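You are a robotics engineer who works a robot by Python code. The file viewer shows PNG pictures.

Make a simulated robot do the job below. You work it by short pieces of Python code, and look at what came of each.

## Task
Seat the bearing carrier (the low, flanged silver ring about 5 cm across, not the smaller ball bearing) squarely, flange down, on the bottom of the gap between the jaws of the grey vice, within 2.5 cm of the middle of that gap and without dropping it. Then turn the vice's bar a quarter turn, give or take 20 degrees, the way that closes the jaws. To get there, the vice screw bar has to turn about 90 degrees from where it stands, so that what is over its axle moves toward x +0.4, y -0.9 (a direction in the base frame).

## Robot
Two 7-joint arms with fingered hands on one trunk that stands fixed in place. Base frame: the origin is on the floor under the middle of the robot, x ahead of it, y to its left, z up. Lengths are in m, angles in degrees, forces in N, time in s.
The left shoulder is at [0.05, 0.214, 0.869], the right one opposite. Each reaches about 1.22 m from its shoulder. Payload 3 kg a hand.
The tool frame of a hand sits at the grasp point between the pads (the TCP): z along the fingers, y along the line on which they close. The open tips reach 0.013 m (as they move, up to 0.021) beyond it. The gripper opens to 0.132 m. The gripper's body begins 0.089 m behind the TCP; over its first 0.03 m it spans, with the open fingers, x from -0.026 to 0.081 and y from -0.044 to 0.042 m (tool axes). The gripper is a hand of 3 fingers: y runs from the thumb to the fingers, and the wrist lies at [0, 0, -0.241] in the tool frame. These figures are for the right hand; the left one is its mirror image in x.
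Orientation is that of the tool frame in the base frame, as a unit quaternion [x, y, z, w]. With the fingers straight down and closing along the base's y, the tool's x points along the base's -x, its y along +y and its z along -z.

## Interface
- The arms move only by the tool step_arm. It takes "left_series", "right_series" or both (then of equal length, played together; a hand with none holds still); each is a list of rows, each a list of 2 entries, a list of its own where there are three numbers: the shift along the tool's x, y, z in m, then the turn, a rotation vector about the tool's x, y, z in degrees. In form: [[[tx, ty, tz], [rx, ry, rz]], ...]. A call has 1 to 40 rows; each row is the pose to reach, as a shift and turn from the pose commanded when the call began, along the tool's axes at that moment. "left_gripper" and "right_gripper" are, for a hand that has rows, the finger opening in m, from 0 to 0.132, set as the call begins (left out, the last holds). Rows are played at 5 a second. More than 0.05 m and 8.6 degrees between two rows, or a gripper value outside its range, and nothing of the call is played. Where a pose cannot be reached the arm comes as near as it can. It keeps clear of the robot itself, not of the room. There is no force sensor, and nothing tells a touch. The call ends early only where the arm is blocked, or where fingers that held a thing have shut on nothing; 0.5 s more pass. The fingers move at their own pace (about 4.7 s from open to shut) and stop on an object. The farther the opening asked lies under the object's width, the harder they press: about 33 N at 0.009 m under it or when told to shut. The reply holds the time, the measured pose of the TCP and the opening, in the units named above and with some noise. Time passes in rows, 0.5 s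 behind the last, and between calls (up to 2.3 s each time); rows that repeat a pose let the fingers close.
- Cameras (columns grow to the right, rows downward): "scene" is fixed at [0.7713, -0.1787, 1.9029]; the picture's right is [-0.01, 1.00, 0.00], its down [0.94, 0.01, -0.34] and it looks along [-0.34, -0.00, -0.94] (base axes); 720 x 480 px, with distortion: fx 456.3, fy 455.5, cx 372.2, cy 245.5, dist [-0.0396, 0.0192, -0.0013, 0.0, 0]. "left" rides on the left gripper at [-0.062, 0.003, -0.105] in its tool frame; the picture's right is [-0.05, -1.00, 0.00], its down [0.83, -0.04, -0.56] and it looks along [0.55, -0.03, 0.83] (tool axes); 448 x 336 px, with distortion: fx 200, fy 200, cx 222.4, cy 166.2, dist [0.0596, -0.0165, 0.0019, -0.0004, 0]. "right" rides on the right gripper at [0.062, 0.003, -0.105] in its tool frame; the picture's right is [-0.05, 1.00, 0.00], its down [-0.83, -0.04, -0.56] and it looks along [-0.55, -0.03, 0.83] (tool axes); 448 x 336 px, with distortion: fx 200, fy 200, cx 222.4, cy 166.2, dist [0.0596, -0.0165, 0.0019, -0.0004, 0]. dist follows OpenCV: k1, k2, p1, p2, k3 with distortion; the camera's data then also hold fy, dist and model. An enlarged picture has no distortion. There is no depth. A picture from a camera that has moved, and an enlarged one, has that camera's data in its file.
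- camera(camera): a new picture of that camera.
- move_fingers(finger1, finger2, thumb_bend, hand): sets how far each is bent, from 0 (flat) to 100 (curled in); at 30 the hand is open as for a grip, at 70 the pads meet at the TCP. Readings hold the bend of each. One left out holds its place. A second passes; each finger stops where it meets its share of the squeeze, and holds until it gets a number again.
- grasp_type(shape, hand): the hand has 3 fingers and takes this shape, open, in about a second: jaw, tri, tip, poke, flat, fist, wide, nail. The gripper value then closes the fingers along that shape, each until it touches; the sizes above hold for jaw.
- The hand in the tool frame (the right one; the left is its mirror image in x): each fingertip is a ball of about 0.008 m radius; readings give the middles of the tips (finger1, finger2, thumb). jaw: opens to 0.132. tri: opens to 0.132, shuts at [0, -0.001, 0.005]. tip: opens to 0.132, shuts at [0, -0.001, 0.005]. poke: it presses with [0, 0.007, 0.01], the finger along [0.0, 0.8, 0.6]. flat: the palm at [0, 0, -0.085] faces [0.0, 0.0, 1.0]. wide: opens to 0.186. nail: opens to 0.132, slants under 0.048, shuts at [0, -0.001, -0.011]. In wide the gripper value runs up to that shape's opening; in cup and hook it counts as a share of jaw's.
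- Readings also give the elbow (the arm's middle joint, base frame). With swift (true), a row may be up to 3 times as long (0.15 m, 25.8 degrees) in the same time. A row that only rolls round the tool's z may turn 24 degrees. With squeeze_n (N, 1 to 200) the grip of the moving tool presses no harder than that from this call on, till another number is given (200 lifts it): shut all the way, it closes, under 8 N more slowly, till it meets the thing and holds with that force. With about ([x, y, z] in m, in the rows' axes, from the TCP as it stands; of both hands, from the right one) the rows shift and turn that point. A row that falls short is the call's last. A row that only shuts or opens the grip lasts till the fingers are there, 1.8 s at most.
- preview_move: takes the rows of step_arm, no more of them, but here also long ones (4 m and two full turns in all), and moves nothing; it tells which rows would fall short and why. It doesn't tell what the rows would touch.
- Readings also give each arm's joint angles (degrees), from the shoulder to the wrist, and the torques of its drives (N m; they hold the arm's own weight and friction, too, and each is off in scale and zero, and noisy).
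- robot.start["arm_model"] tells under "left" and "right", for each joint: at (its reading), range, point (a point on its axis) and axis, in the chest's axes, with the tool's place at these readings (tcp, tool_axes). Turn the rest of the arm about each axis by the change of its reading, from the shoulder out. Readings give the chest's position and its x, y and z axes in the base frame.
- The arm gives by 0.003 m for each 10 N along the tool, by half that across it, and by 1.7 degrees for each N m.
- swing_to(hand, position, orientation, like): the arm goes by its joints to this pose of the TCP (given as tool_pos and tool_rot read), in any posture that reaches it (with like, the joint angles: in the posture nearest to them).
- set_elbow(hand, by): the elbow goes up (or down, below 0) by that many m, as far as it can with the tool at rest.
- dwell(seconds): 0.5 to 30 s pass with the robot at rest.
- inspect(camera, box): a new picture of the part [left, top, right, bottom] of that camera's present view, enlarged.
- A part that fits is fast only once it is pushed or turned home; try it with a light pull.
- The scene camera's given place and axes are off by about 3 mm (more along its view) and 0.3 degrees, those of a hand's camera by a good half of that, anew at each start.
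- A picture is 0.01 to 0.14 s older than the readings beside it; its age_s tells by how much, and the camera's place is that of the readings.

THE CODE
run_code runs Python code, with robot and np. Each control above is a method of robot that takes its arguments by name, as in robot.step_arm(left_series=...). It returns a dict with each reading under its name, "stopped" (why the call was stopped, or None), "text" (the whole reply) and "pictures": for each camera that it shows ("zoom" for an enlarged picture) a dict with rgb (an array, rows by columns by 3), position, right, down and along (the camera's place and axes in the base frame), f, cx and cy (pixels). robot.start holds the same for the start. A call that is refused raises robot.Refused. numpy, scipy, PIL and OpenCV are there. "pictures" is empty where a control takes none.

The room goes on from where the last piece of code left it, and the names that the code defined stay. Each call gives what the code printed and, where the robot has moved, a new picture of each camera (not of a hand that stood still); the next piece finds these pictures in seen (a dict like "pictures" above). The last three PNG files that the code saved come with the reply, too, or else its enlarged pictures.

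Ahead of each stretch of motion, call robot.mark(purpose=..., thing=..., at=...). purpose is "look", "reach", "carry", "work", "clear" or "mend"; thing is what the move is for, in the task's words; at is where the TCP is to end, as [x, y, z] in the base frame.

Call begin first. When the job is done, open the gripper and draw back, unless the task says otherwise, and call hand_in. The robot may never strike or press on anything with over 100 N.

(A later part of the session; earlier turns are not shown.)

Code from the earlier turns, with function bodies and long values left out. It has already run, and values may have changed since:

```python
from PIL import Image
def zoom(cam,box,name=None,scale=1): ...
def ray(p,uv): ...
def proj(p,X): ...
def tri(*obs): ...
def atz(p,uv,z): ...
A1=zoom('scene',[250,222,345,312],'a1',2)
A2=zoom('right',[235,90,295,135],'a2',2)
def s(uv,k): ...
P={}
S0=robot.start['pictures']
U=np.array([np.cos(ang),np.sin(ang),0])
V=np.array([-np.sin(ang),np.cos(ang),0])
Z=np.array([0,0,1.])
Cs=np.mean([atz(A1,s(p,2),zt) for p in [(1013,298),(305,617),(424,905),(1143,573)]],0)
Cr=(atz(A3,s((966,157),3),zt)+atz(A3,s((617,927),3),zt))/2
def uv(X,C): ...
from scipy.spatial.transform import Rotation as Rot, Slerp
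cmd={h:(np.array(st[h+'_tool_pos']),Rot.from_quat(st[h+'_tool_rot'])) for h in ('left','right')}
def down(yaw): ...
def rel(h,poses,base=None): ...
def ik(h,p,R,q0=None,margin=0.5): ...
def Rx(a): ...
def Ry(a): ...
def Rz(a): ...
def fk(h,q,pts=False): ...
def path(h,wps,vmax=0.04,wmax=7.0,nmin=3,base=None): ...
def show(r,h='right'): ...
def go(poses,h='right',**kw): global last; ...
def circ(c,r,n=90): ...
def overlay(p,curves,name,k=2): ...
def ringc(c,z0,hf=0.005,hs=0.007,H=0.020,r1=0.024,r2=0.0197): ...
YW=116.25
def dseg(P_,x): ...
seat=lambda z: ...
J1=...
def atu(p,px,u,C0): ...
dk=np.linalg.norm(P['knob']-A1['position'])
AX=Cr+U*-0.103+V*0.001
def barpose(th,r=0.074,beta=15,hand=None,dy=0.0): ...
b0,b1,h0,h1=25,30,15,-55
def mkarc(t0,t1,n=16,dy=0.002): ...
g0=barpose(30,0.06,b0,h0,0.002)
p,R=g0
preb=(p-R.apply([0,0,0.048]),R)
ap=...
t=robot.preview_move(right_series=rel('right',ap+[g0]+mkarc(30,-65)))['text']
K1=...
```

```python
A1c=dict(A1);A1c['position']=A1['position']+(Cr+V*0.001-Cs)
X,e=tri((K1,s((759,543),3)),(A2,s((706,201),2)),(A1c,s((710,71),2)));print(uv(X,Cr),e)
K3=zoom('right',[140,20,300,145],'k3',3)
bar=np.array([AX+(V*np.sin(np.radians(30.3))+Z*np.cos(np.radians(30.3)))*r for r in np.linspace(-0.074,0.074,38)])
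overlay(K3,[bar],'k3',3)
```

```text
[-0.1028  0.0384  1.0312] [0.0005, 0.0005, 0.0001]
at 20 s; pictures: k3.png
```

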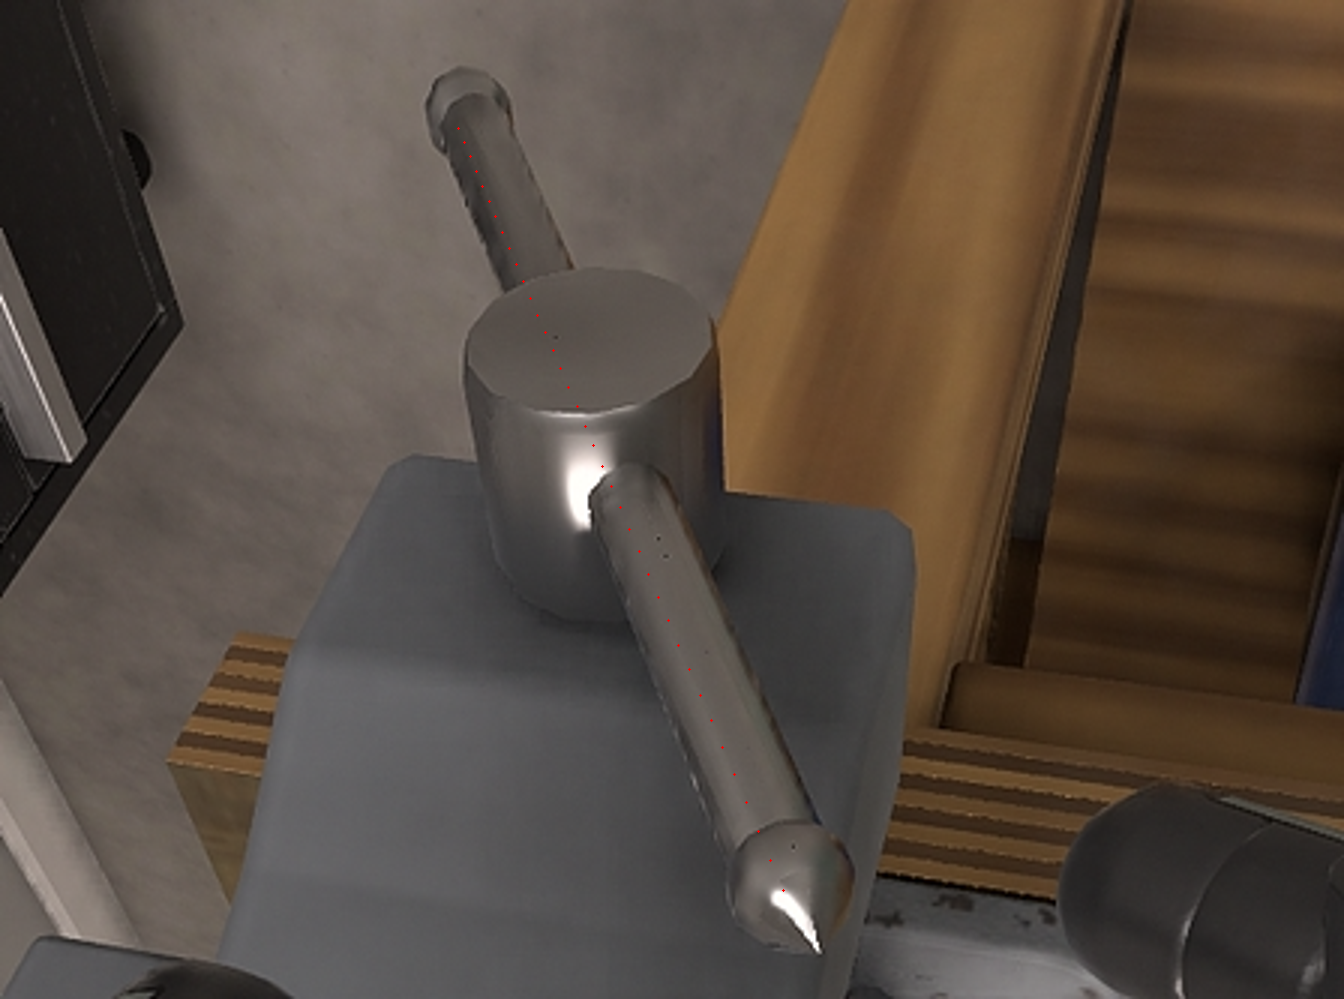

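```python
k_up,k_lo=[uv(atu(K3,s(p,3),-0.1028,Cr),Cr) for p in ((790,884),(468,111))]
th0=np.degrees(np.arctan2(k_up[1]-k_lo[1],k_up[2]-k_lo[2]));print(k_up,k_lo,(k_up+k_lo)/2,th0)
AX=Cr+U*-0.1040+V*0.0018;AX[2]=0.9662
g0=barpose(30,0.06,b0,h0,0.002)
robot.mark(purpose='reach',thing="vice's bar",at=g0[0].tolist())
go(path('right',[g0],vmax=0.016),right_gripper=0.036)
go([g0]*2,right_gripper=0.0,squeeze_n=15)
K4=zoom('right',[150,85,300,197],'k4',3)
K5=zoom('scene',[250,205,345,295],'k5',2)
```

```text
[-0.1028  0.0388  1.0309] [-0.1028 -0.0364  0.8991] [-0.1028  0.0012  0.965 ] 29.712895809665707
t 21.2 stopped None
  tool_pos [0.4249, -0.3497, 1.0238]
  tool_rot [-0.246, 0.936, -0.074, 0.24]
  finger_gap 0.0367
  bend [60.0, 59.0, 59.0]
  fingertips [[0.0121, 0.0244, 0.0054], [-0.0116, 0.0266, 0.0059], [0.0003, -0.0274, 0.0039]]
  joint angles [30.2, -5.3, 8.9, 35.8, -9.9, 9.1, -141.1]
  joint torques [-0.86, -6.44, -0.72, -5.16, 0.15, -0.15, 0.03]
  err mm [1.7 0.7 1.2] deg [ 0.24 -0.2  -0.08]
t 23.6 stopped None
  tool_pos [0.4255, -0.3494, 1.0234]
  tool_rot [-0.246, 0.936, -0.076, 0.239]
  finger_gap 0.003
  bend [70.0, 71.0, 69.0]
  fingertips [[0.0125, 0.0073, 0.0038], [-0.0121, 0.0048, 0.004], [-0.0005, -0.0073, 0.003]]
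  joint angles [30.1, -5.3, 8.8, 35.8, -9.8, 9.0, -141.0]
  joint torques [-0.98, -7.94, -0.38, -4.31, 0.3, 0.34, 0.05]
  err mm [2.3 1.  0.8] deg [-0.   -0.15 -0.14]
at 24 s; pictures: scene, right, k4.png, k5.png
```

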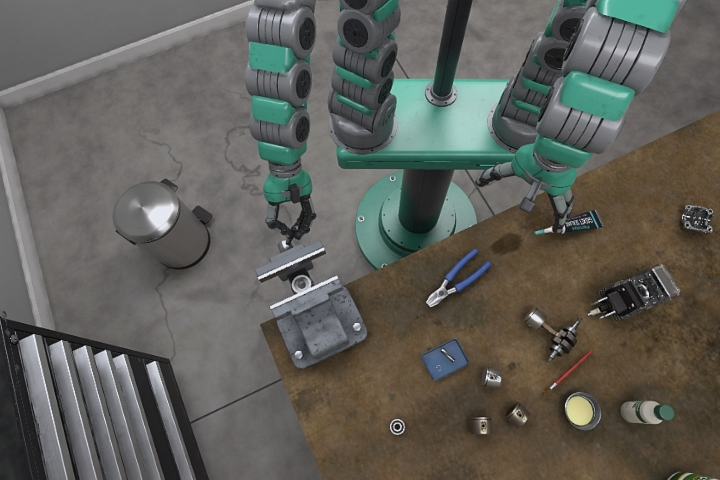

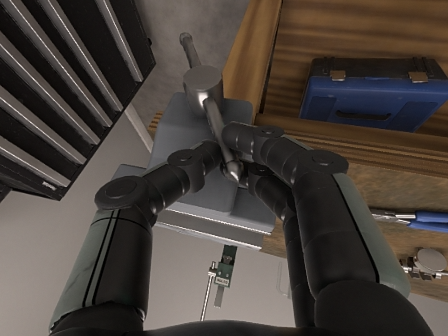

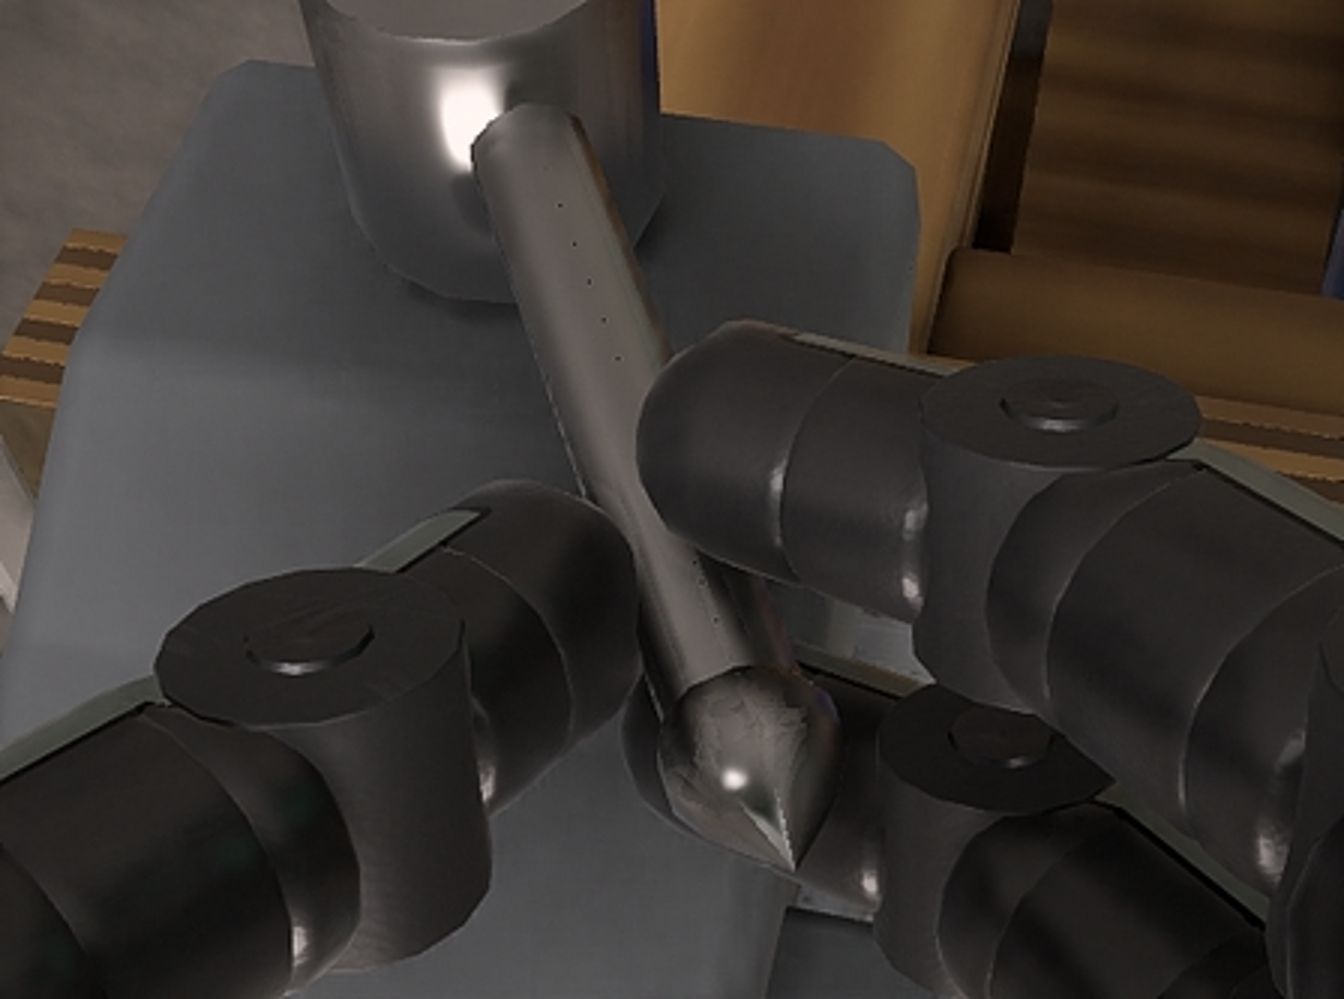

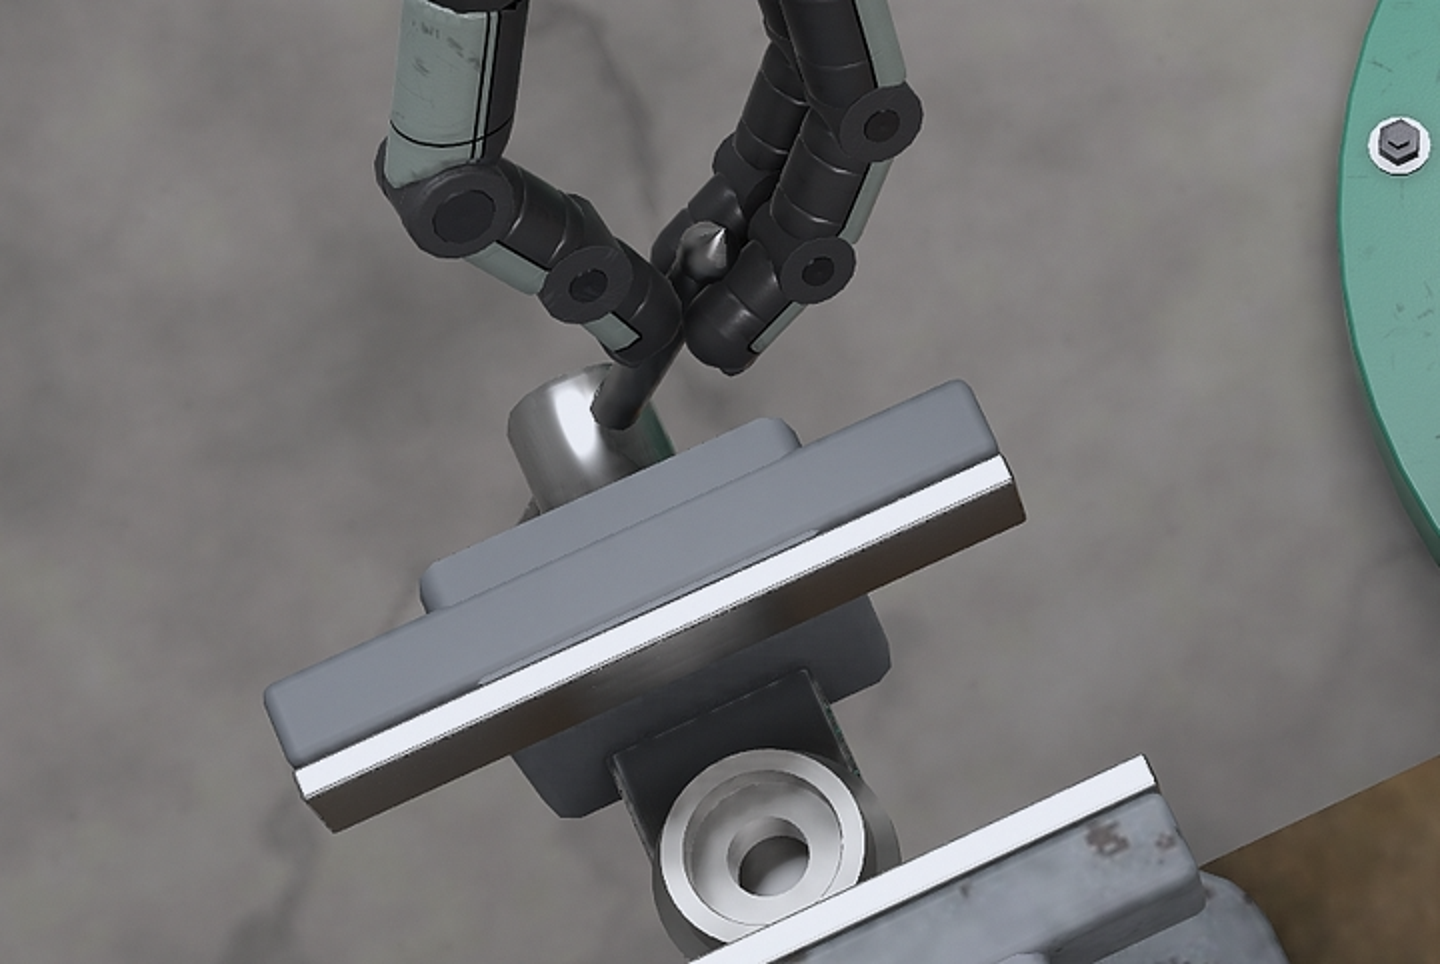

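```python
robot.mark(purpose='work',thing="vice's bar",at=mkarc(30,-62)[-1][0].tolist())
go(mkarc(30,0,n=7))
K6=zoom('right',[140,20,300,197],'k6',2)
K7=zoom('scene',[250,205,345,295],'k7',1)
```

```text
t 25.4 stopped None
  tool_pos [0.4398, -0.3785, 1.0309]
  tool_rot [-0.202, 0.949, 0.124, 0.207]
  finger_gap 0.0027
  bend [70.0, 71.0, 70.0]
  fingertips [[0.0124, 0.0089, 0.005], [-0.0124, 0.0063, 0.0035], [0.0006, -0.0068, 0.0031]]
  joint angles [34.1, 0.1, 17.1, 29.4, -8.2, 18.8, -145.8]
  joint torques [2.99, -12.93, -4.83, -8.43, -0.96, 2.07, -0.09]
  err mm [2.6 0.4 1. ] deg [ 0.34  0.2  -0.14]
at 25 s; pictures: scene, right, k6.png, k7.png
```

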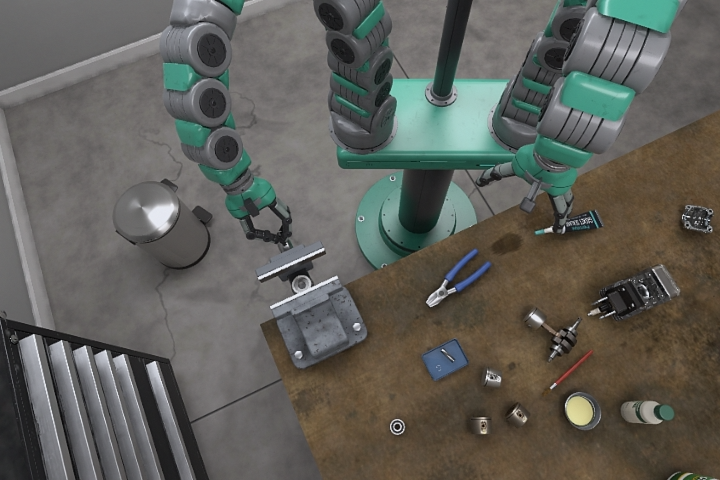

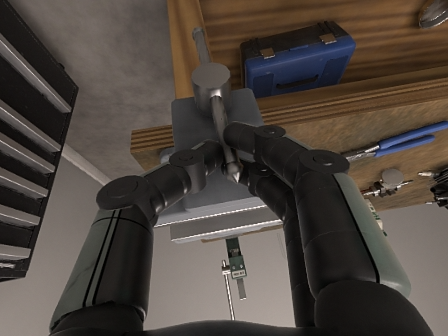

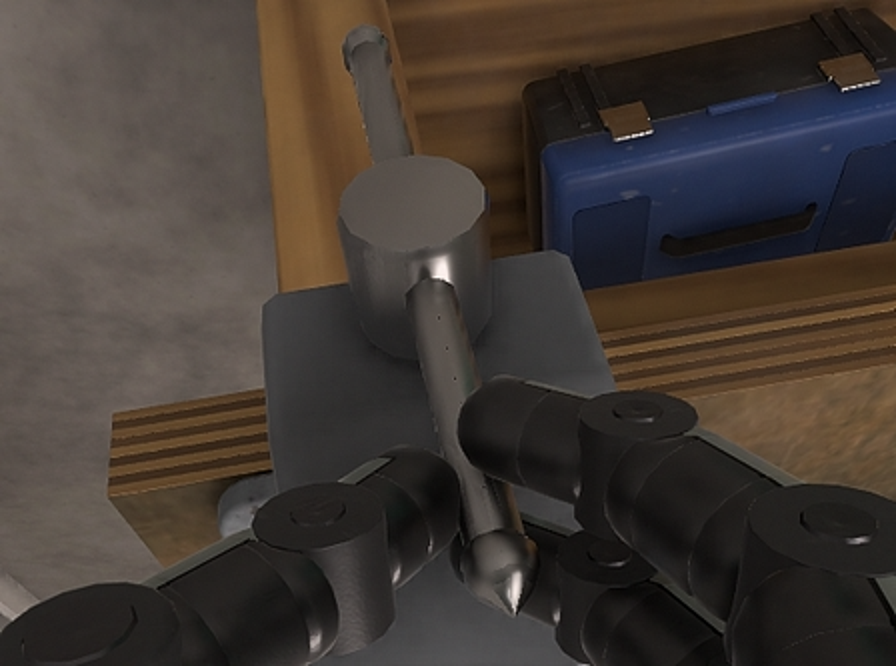

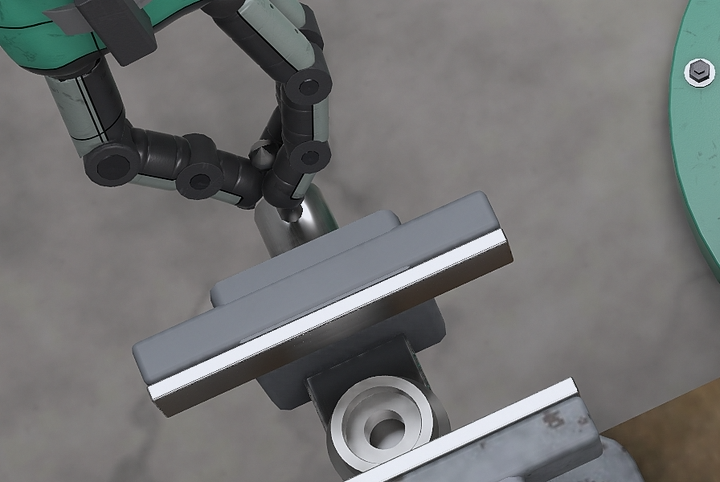

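```python
def barang(cam,k,up,lo,u=-0.1025):
    a,b=[uv(atu(cam,s(p,k),u,Cr),Cr) for p in (up,lo)]
    return a,b,(a+b)/2,np.degrees(np.arctan2(a[1]-b[1],a[2]-b[2]))
print(barang(K6,2,(499,566),(366,48)))
AX[2]=0.9652
go(mkarc(0,-61,n=12))
K8=zoom('right',[140,20,300,197],'k8',2)
K9=zoom('scene',[235,215,345,305],'k9',2)
```

```text
(array([-0.1025,  0.0037,  1.0398]), array([-0.1025,  0.0005,  0.887 ]), array([-0.1025,  0.0021,  0.9634]), np.float64(1.1927455643806977))
t 28.3 stopped None
  tool_pos [0.4624, -0.4282, 0.9949]
  tool_rot [-0.076, 0.857, 0.495, 0.119]
  finger_gap 0.0009
  bend [68.0, 71.0, 71.0]
  fingertips [[0.0128, 0.011, 0.0045], [-0.0109, 0.0049, 0.0049], [0.0006, -0.0068, 0.0031]]
  joint angles [23.3, 12.0, 27.8, 16.4, 3.0, 36.2, -145.4]
  joint torques [3.43, -13.62, -6.31, -5.41, -1.23, -1.04, -0.08]
  err mm [ 1.5 -0.5  0.1] deg [0.38 0.14 0.18]
at 28 s; pictures: scene, right, k8.png, k9.png
```

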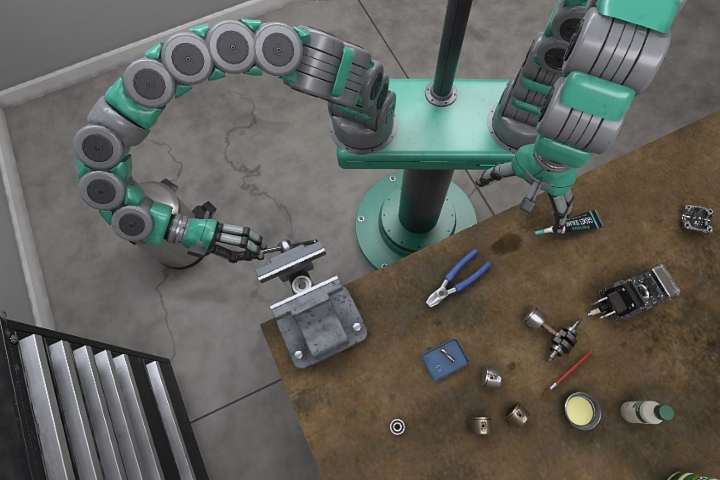

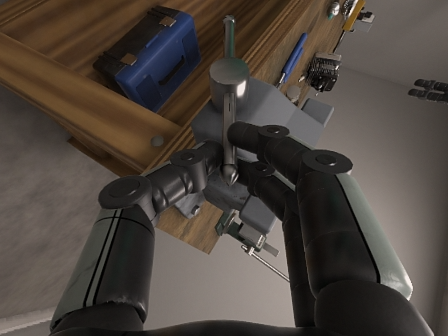

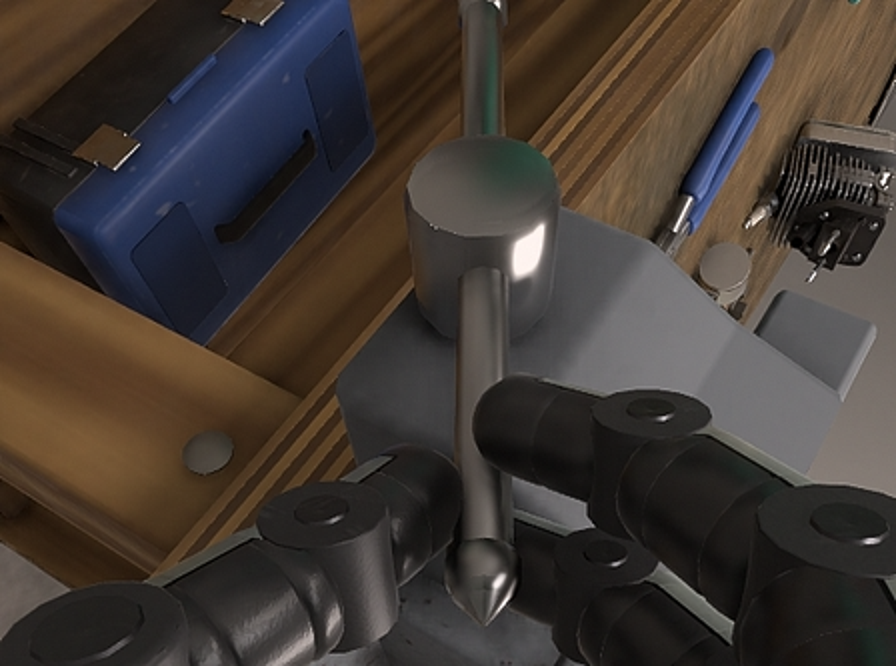

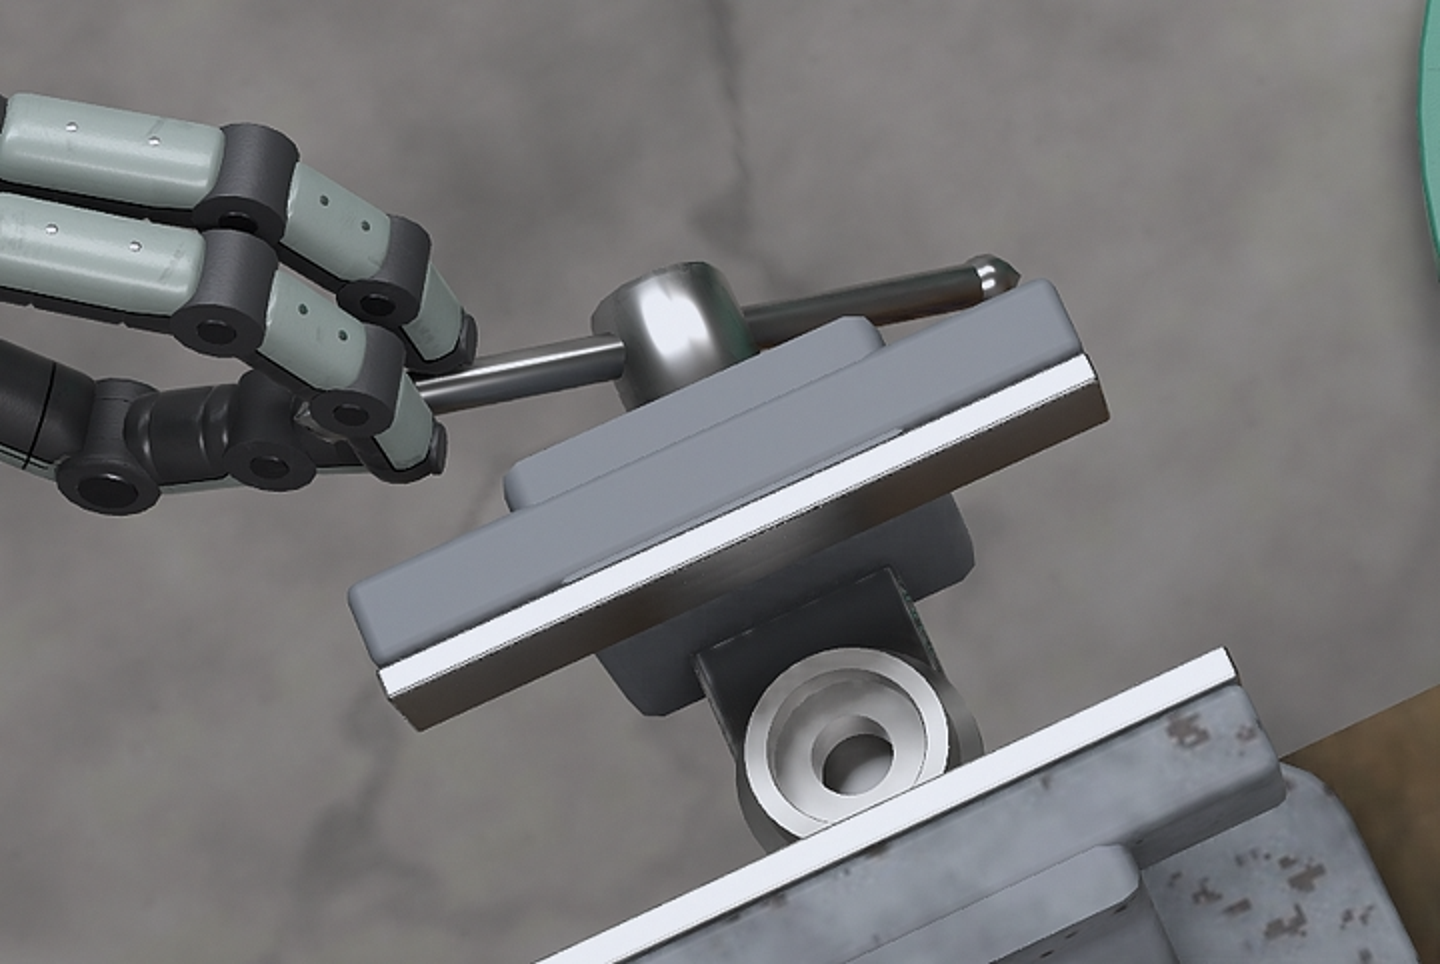

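```python
a=barang(K8,2,(482,572),(483,3),-0.102);print(a,'turned',th0-a[3])
p,R=cmd['right']
R2=barpose(-30,beta=30,hand=-35)[1]
p1=p-R.apply([0,0,0.04])-U*0.012
p2=p1-U*0.05+Z*0.07-V*0.01
back=path('right',[(p1,R),(p2,R2)],vmax=0.022)
print(p1,p2,robot.preview_move(right_series=rel('right',back))['text'])
```

```text
(array([-0.102 , -0.0621,  1.0059]), array([-0.102 ,  0.0688,  0.9262]), array([-0.102 ,  0.0033,  0.966 ]), np.float64(-58.67408996715532)) turned 88.38698577682102
[ 0.4449 -0.4675  1.0143] [ 0.4045 -0.4986  1.0843] every row is in reach
right fingertips at the last pose, as now bent (base frame): [[0.391, -0.488, 1.083], [0.414, -0.49, 1.09], [0.408, -0.502, 1.079]]
at 28 s; pictures: scene
```

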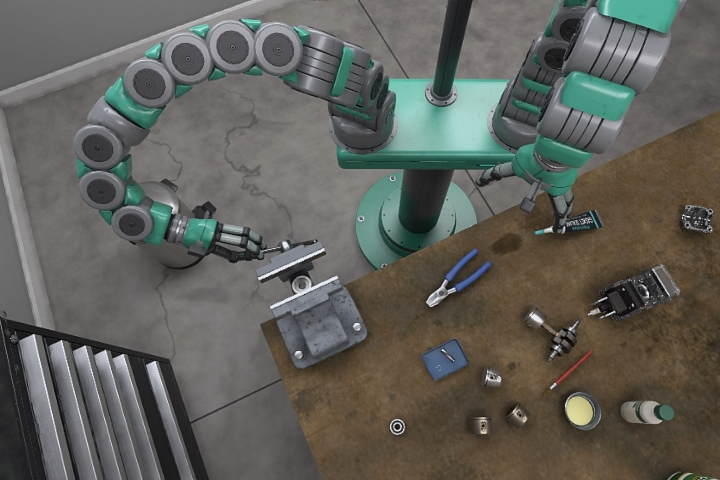

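```python
robot.mark(purpose='clear',thing="vice's bar",at=p2.tolist())
go([cmd['right']],right_gripper=0.045)
if last['right_finger_gap']>0.03:
    go(back)
    M1=zoom('scene',[235,215,345,305],'m1',2)
```

```text
t 29.9 stopped None
  tool_pos [0.4621, -0.4283, 0.9958]
  tool_rot [-0.075, 0.858, 0.493, 0.121]
  finger_gap 0.0452
  bend [56.0, 56.0, 56.0]
  fingertips [[0.0121, 0.0311, 0.0044], [-0.0124, 0.0302, 0.0051], [-0.0005, -0.031, 0.0042]]
  joint angles [23.5, 11.9, 27.9, 16.5, 2.7, 36.0, -145.6]
  joint torques [-0.61, -14.52, -6.53, -2.43, 1.76, 0.45, 0.0]
  err mm [ 1.2 -0.6  1. ] deg [ 0.16 -0.   -0.07]
t 32.3 stopped None
  tool_pos [0.405, -0.4979, 1.083]
  tool_rot [-0.134, 0.915, 0.338, 0.175]
  finger_gap 0.0451
  bend [56.0, 56.0, 56.0]
  fingertips [[0.0121, 0.0311, 0.0044], [-0.012, 0.0303, 0.0056], [-0.0005, -0.031, 0.0042]]
  joint angles [30.7, 7.1, 24.2, 16.0, -4.5, 36.2, -150.9]
  joint torques [-0.39, -13.36, -7.14, -3.05, 1.6, 0.28, -0.05]
  err mm [ 0.5  0.7 -1.3] deg [-0.11 -0.09  0.02]
at 32 s; pictures: scene, right, m1.png
```

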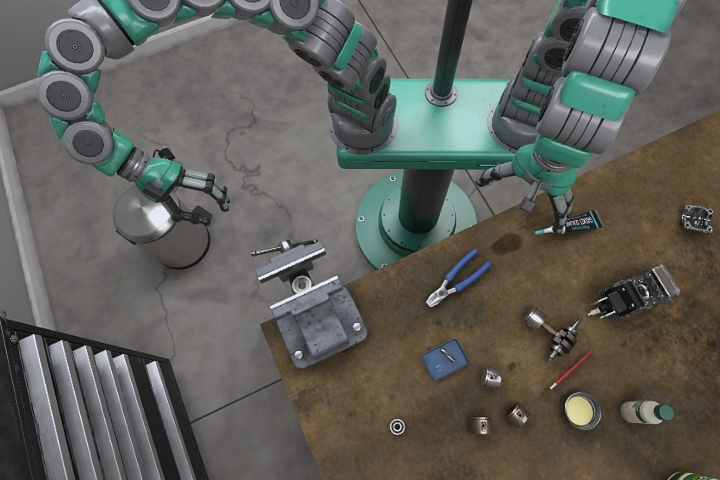

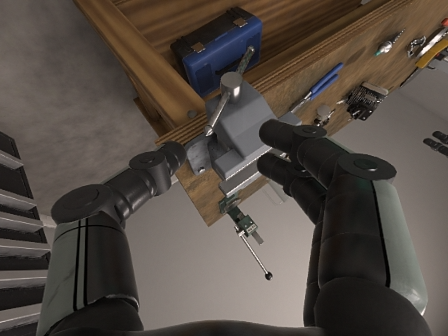

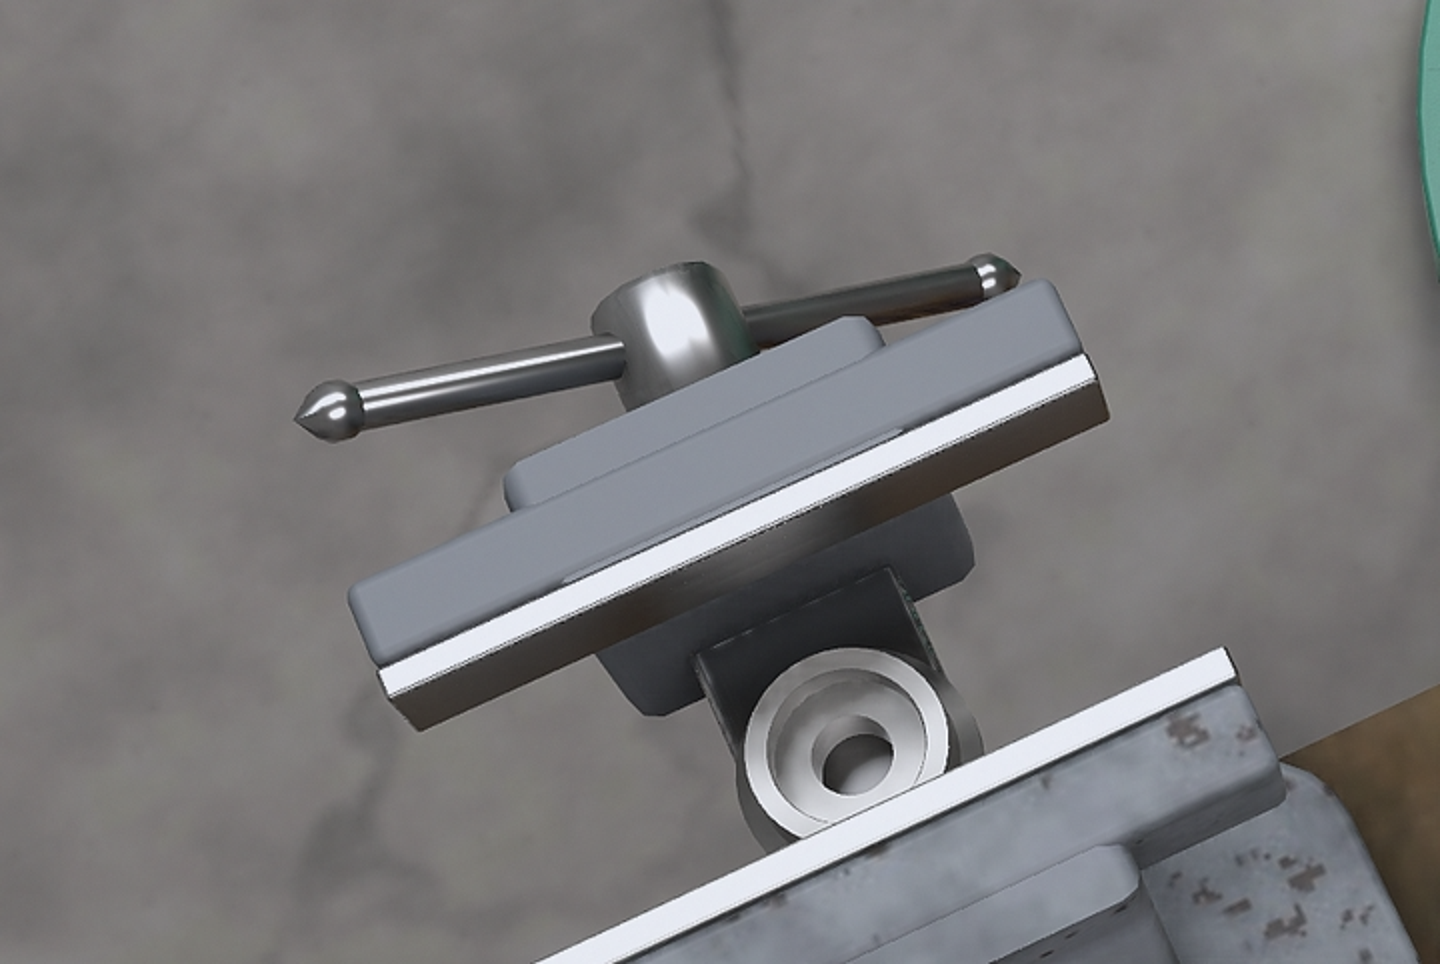

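```python
a,b=[uv(atu(M1,s(p,2),-0.1025,Cs),Cs) for p in ((293,418),(1023,274))]
print('turn',th0-np.degrees(np.arctan2(a[1]-b[1],a[2]-b[2])))
print('carrier off middle',uv(atz(M1,s((847,748),2),1.003),Cs))
now=robot.camera(camera='scene')['pictures']['scene']['rgb']
Image.fromarray(np.vstack([S0['scene']['rgb'][190:],now[190:]])).save('cmp.png')
```

```text
turn 88.22447659160011
carrier off middle [ 0.004  -0.0001  1.003 ]
at 32 s; pictures: cmp.png
```

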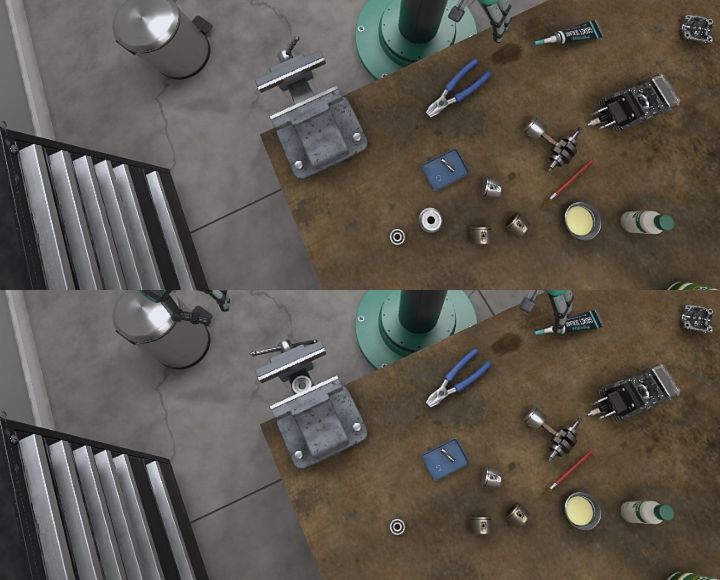

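Request:
hand_in()

```text
Handed in.
```

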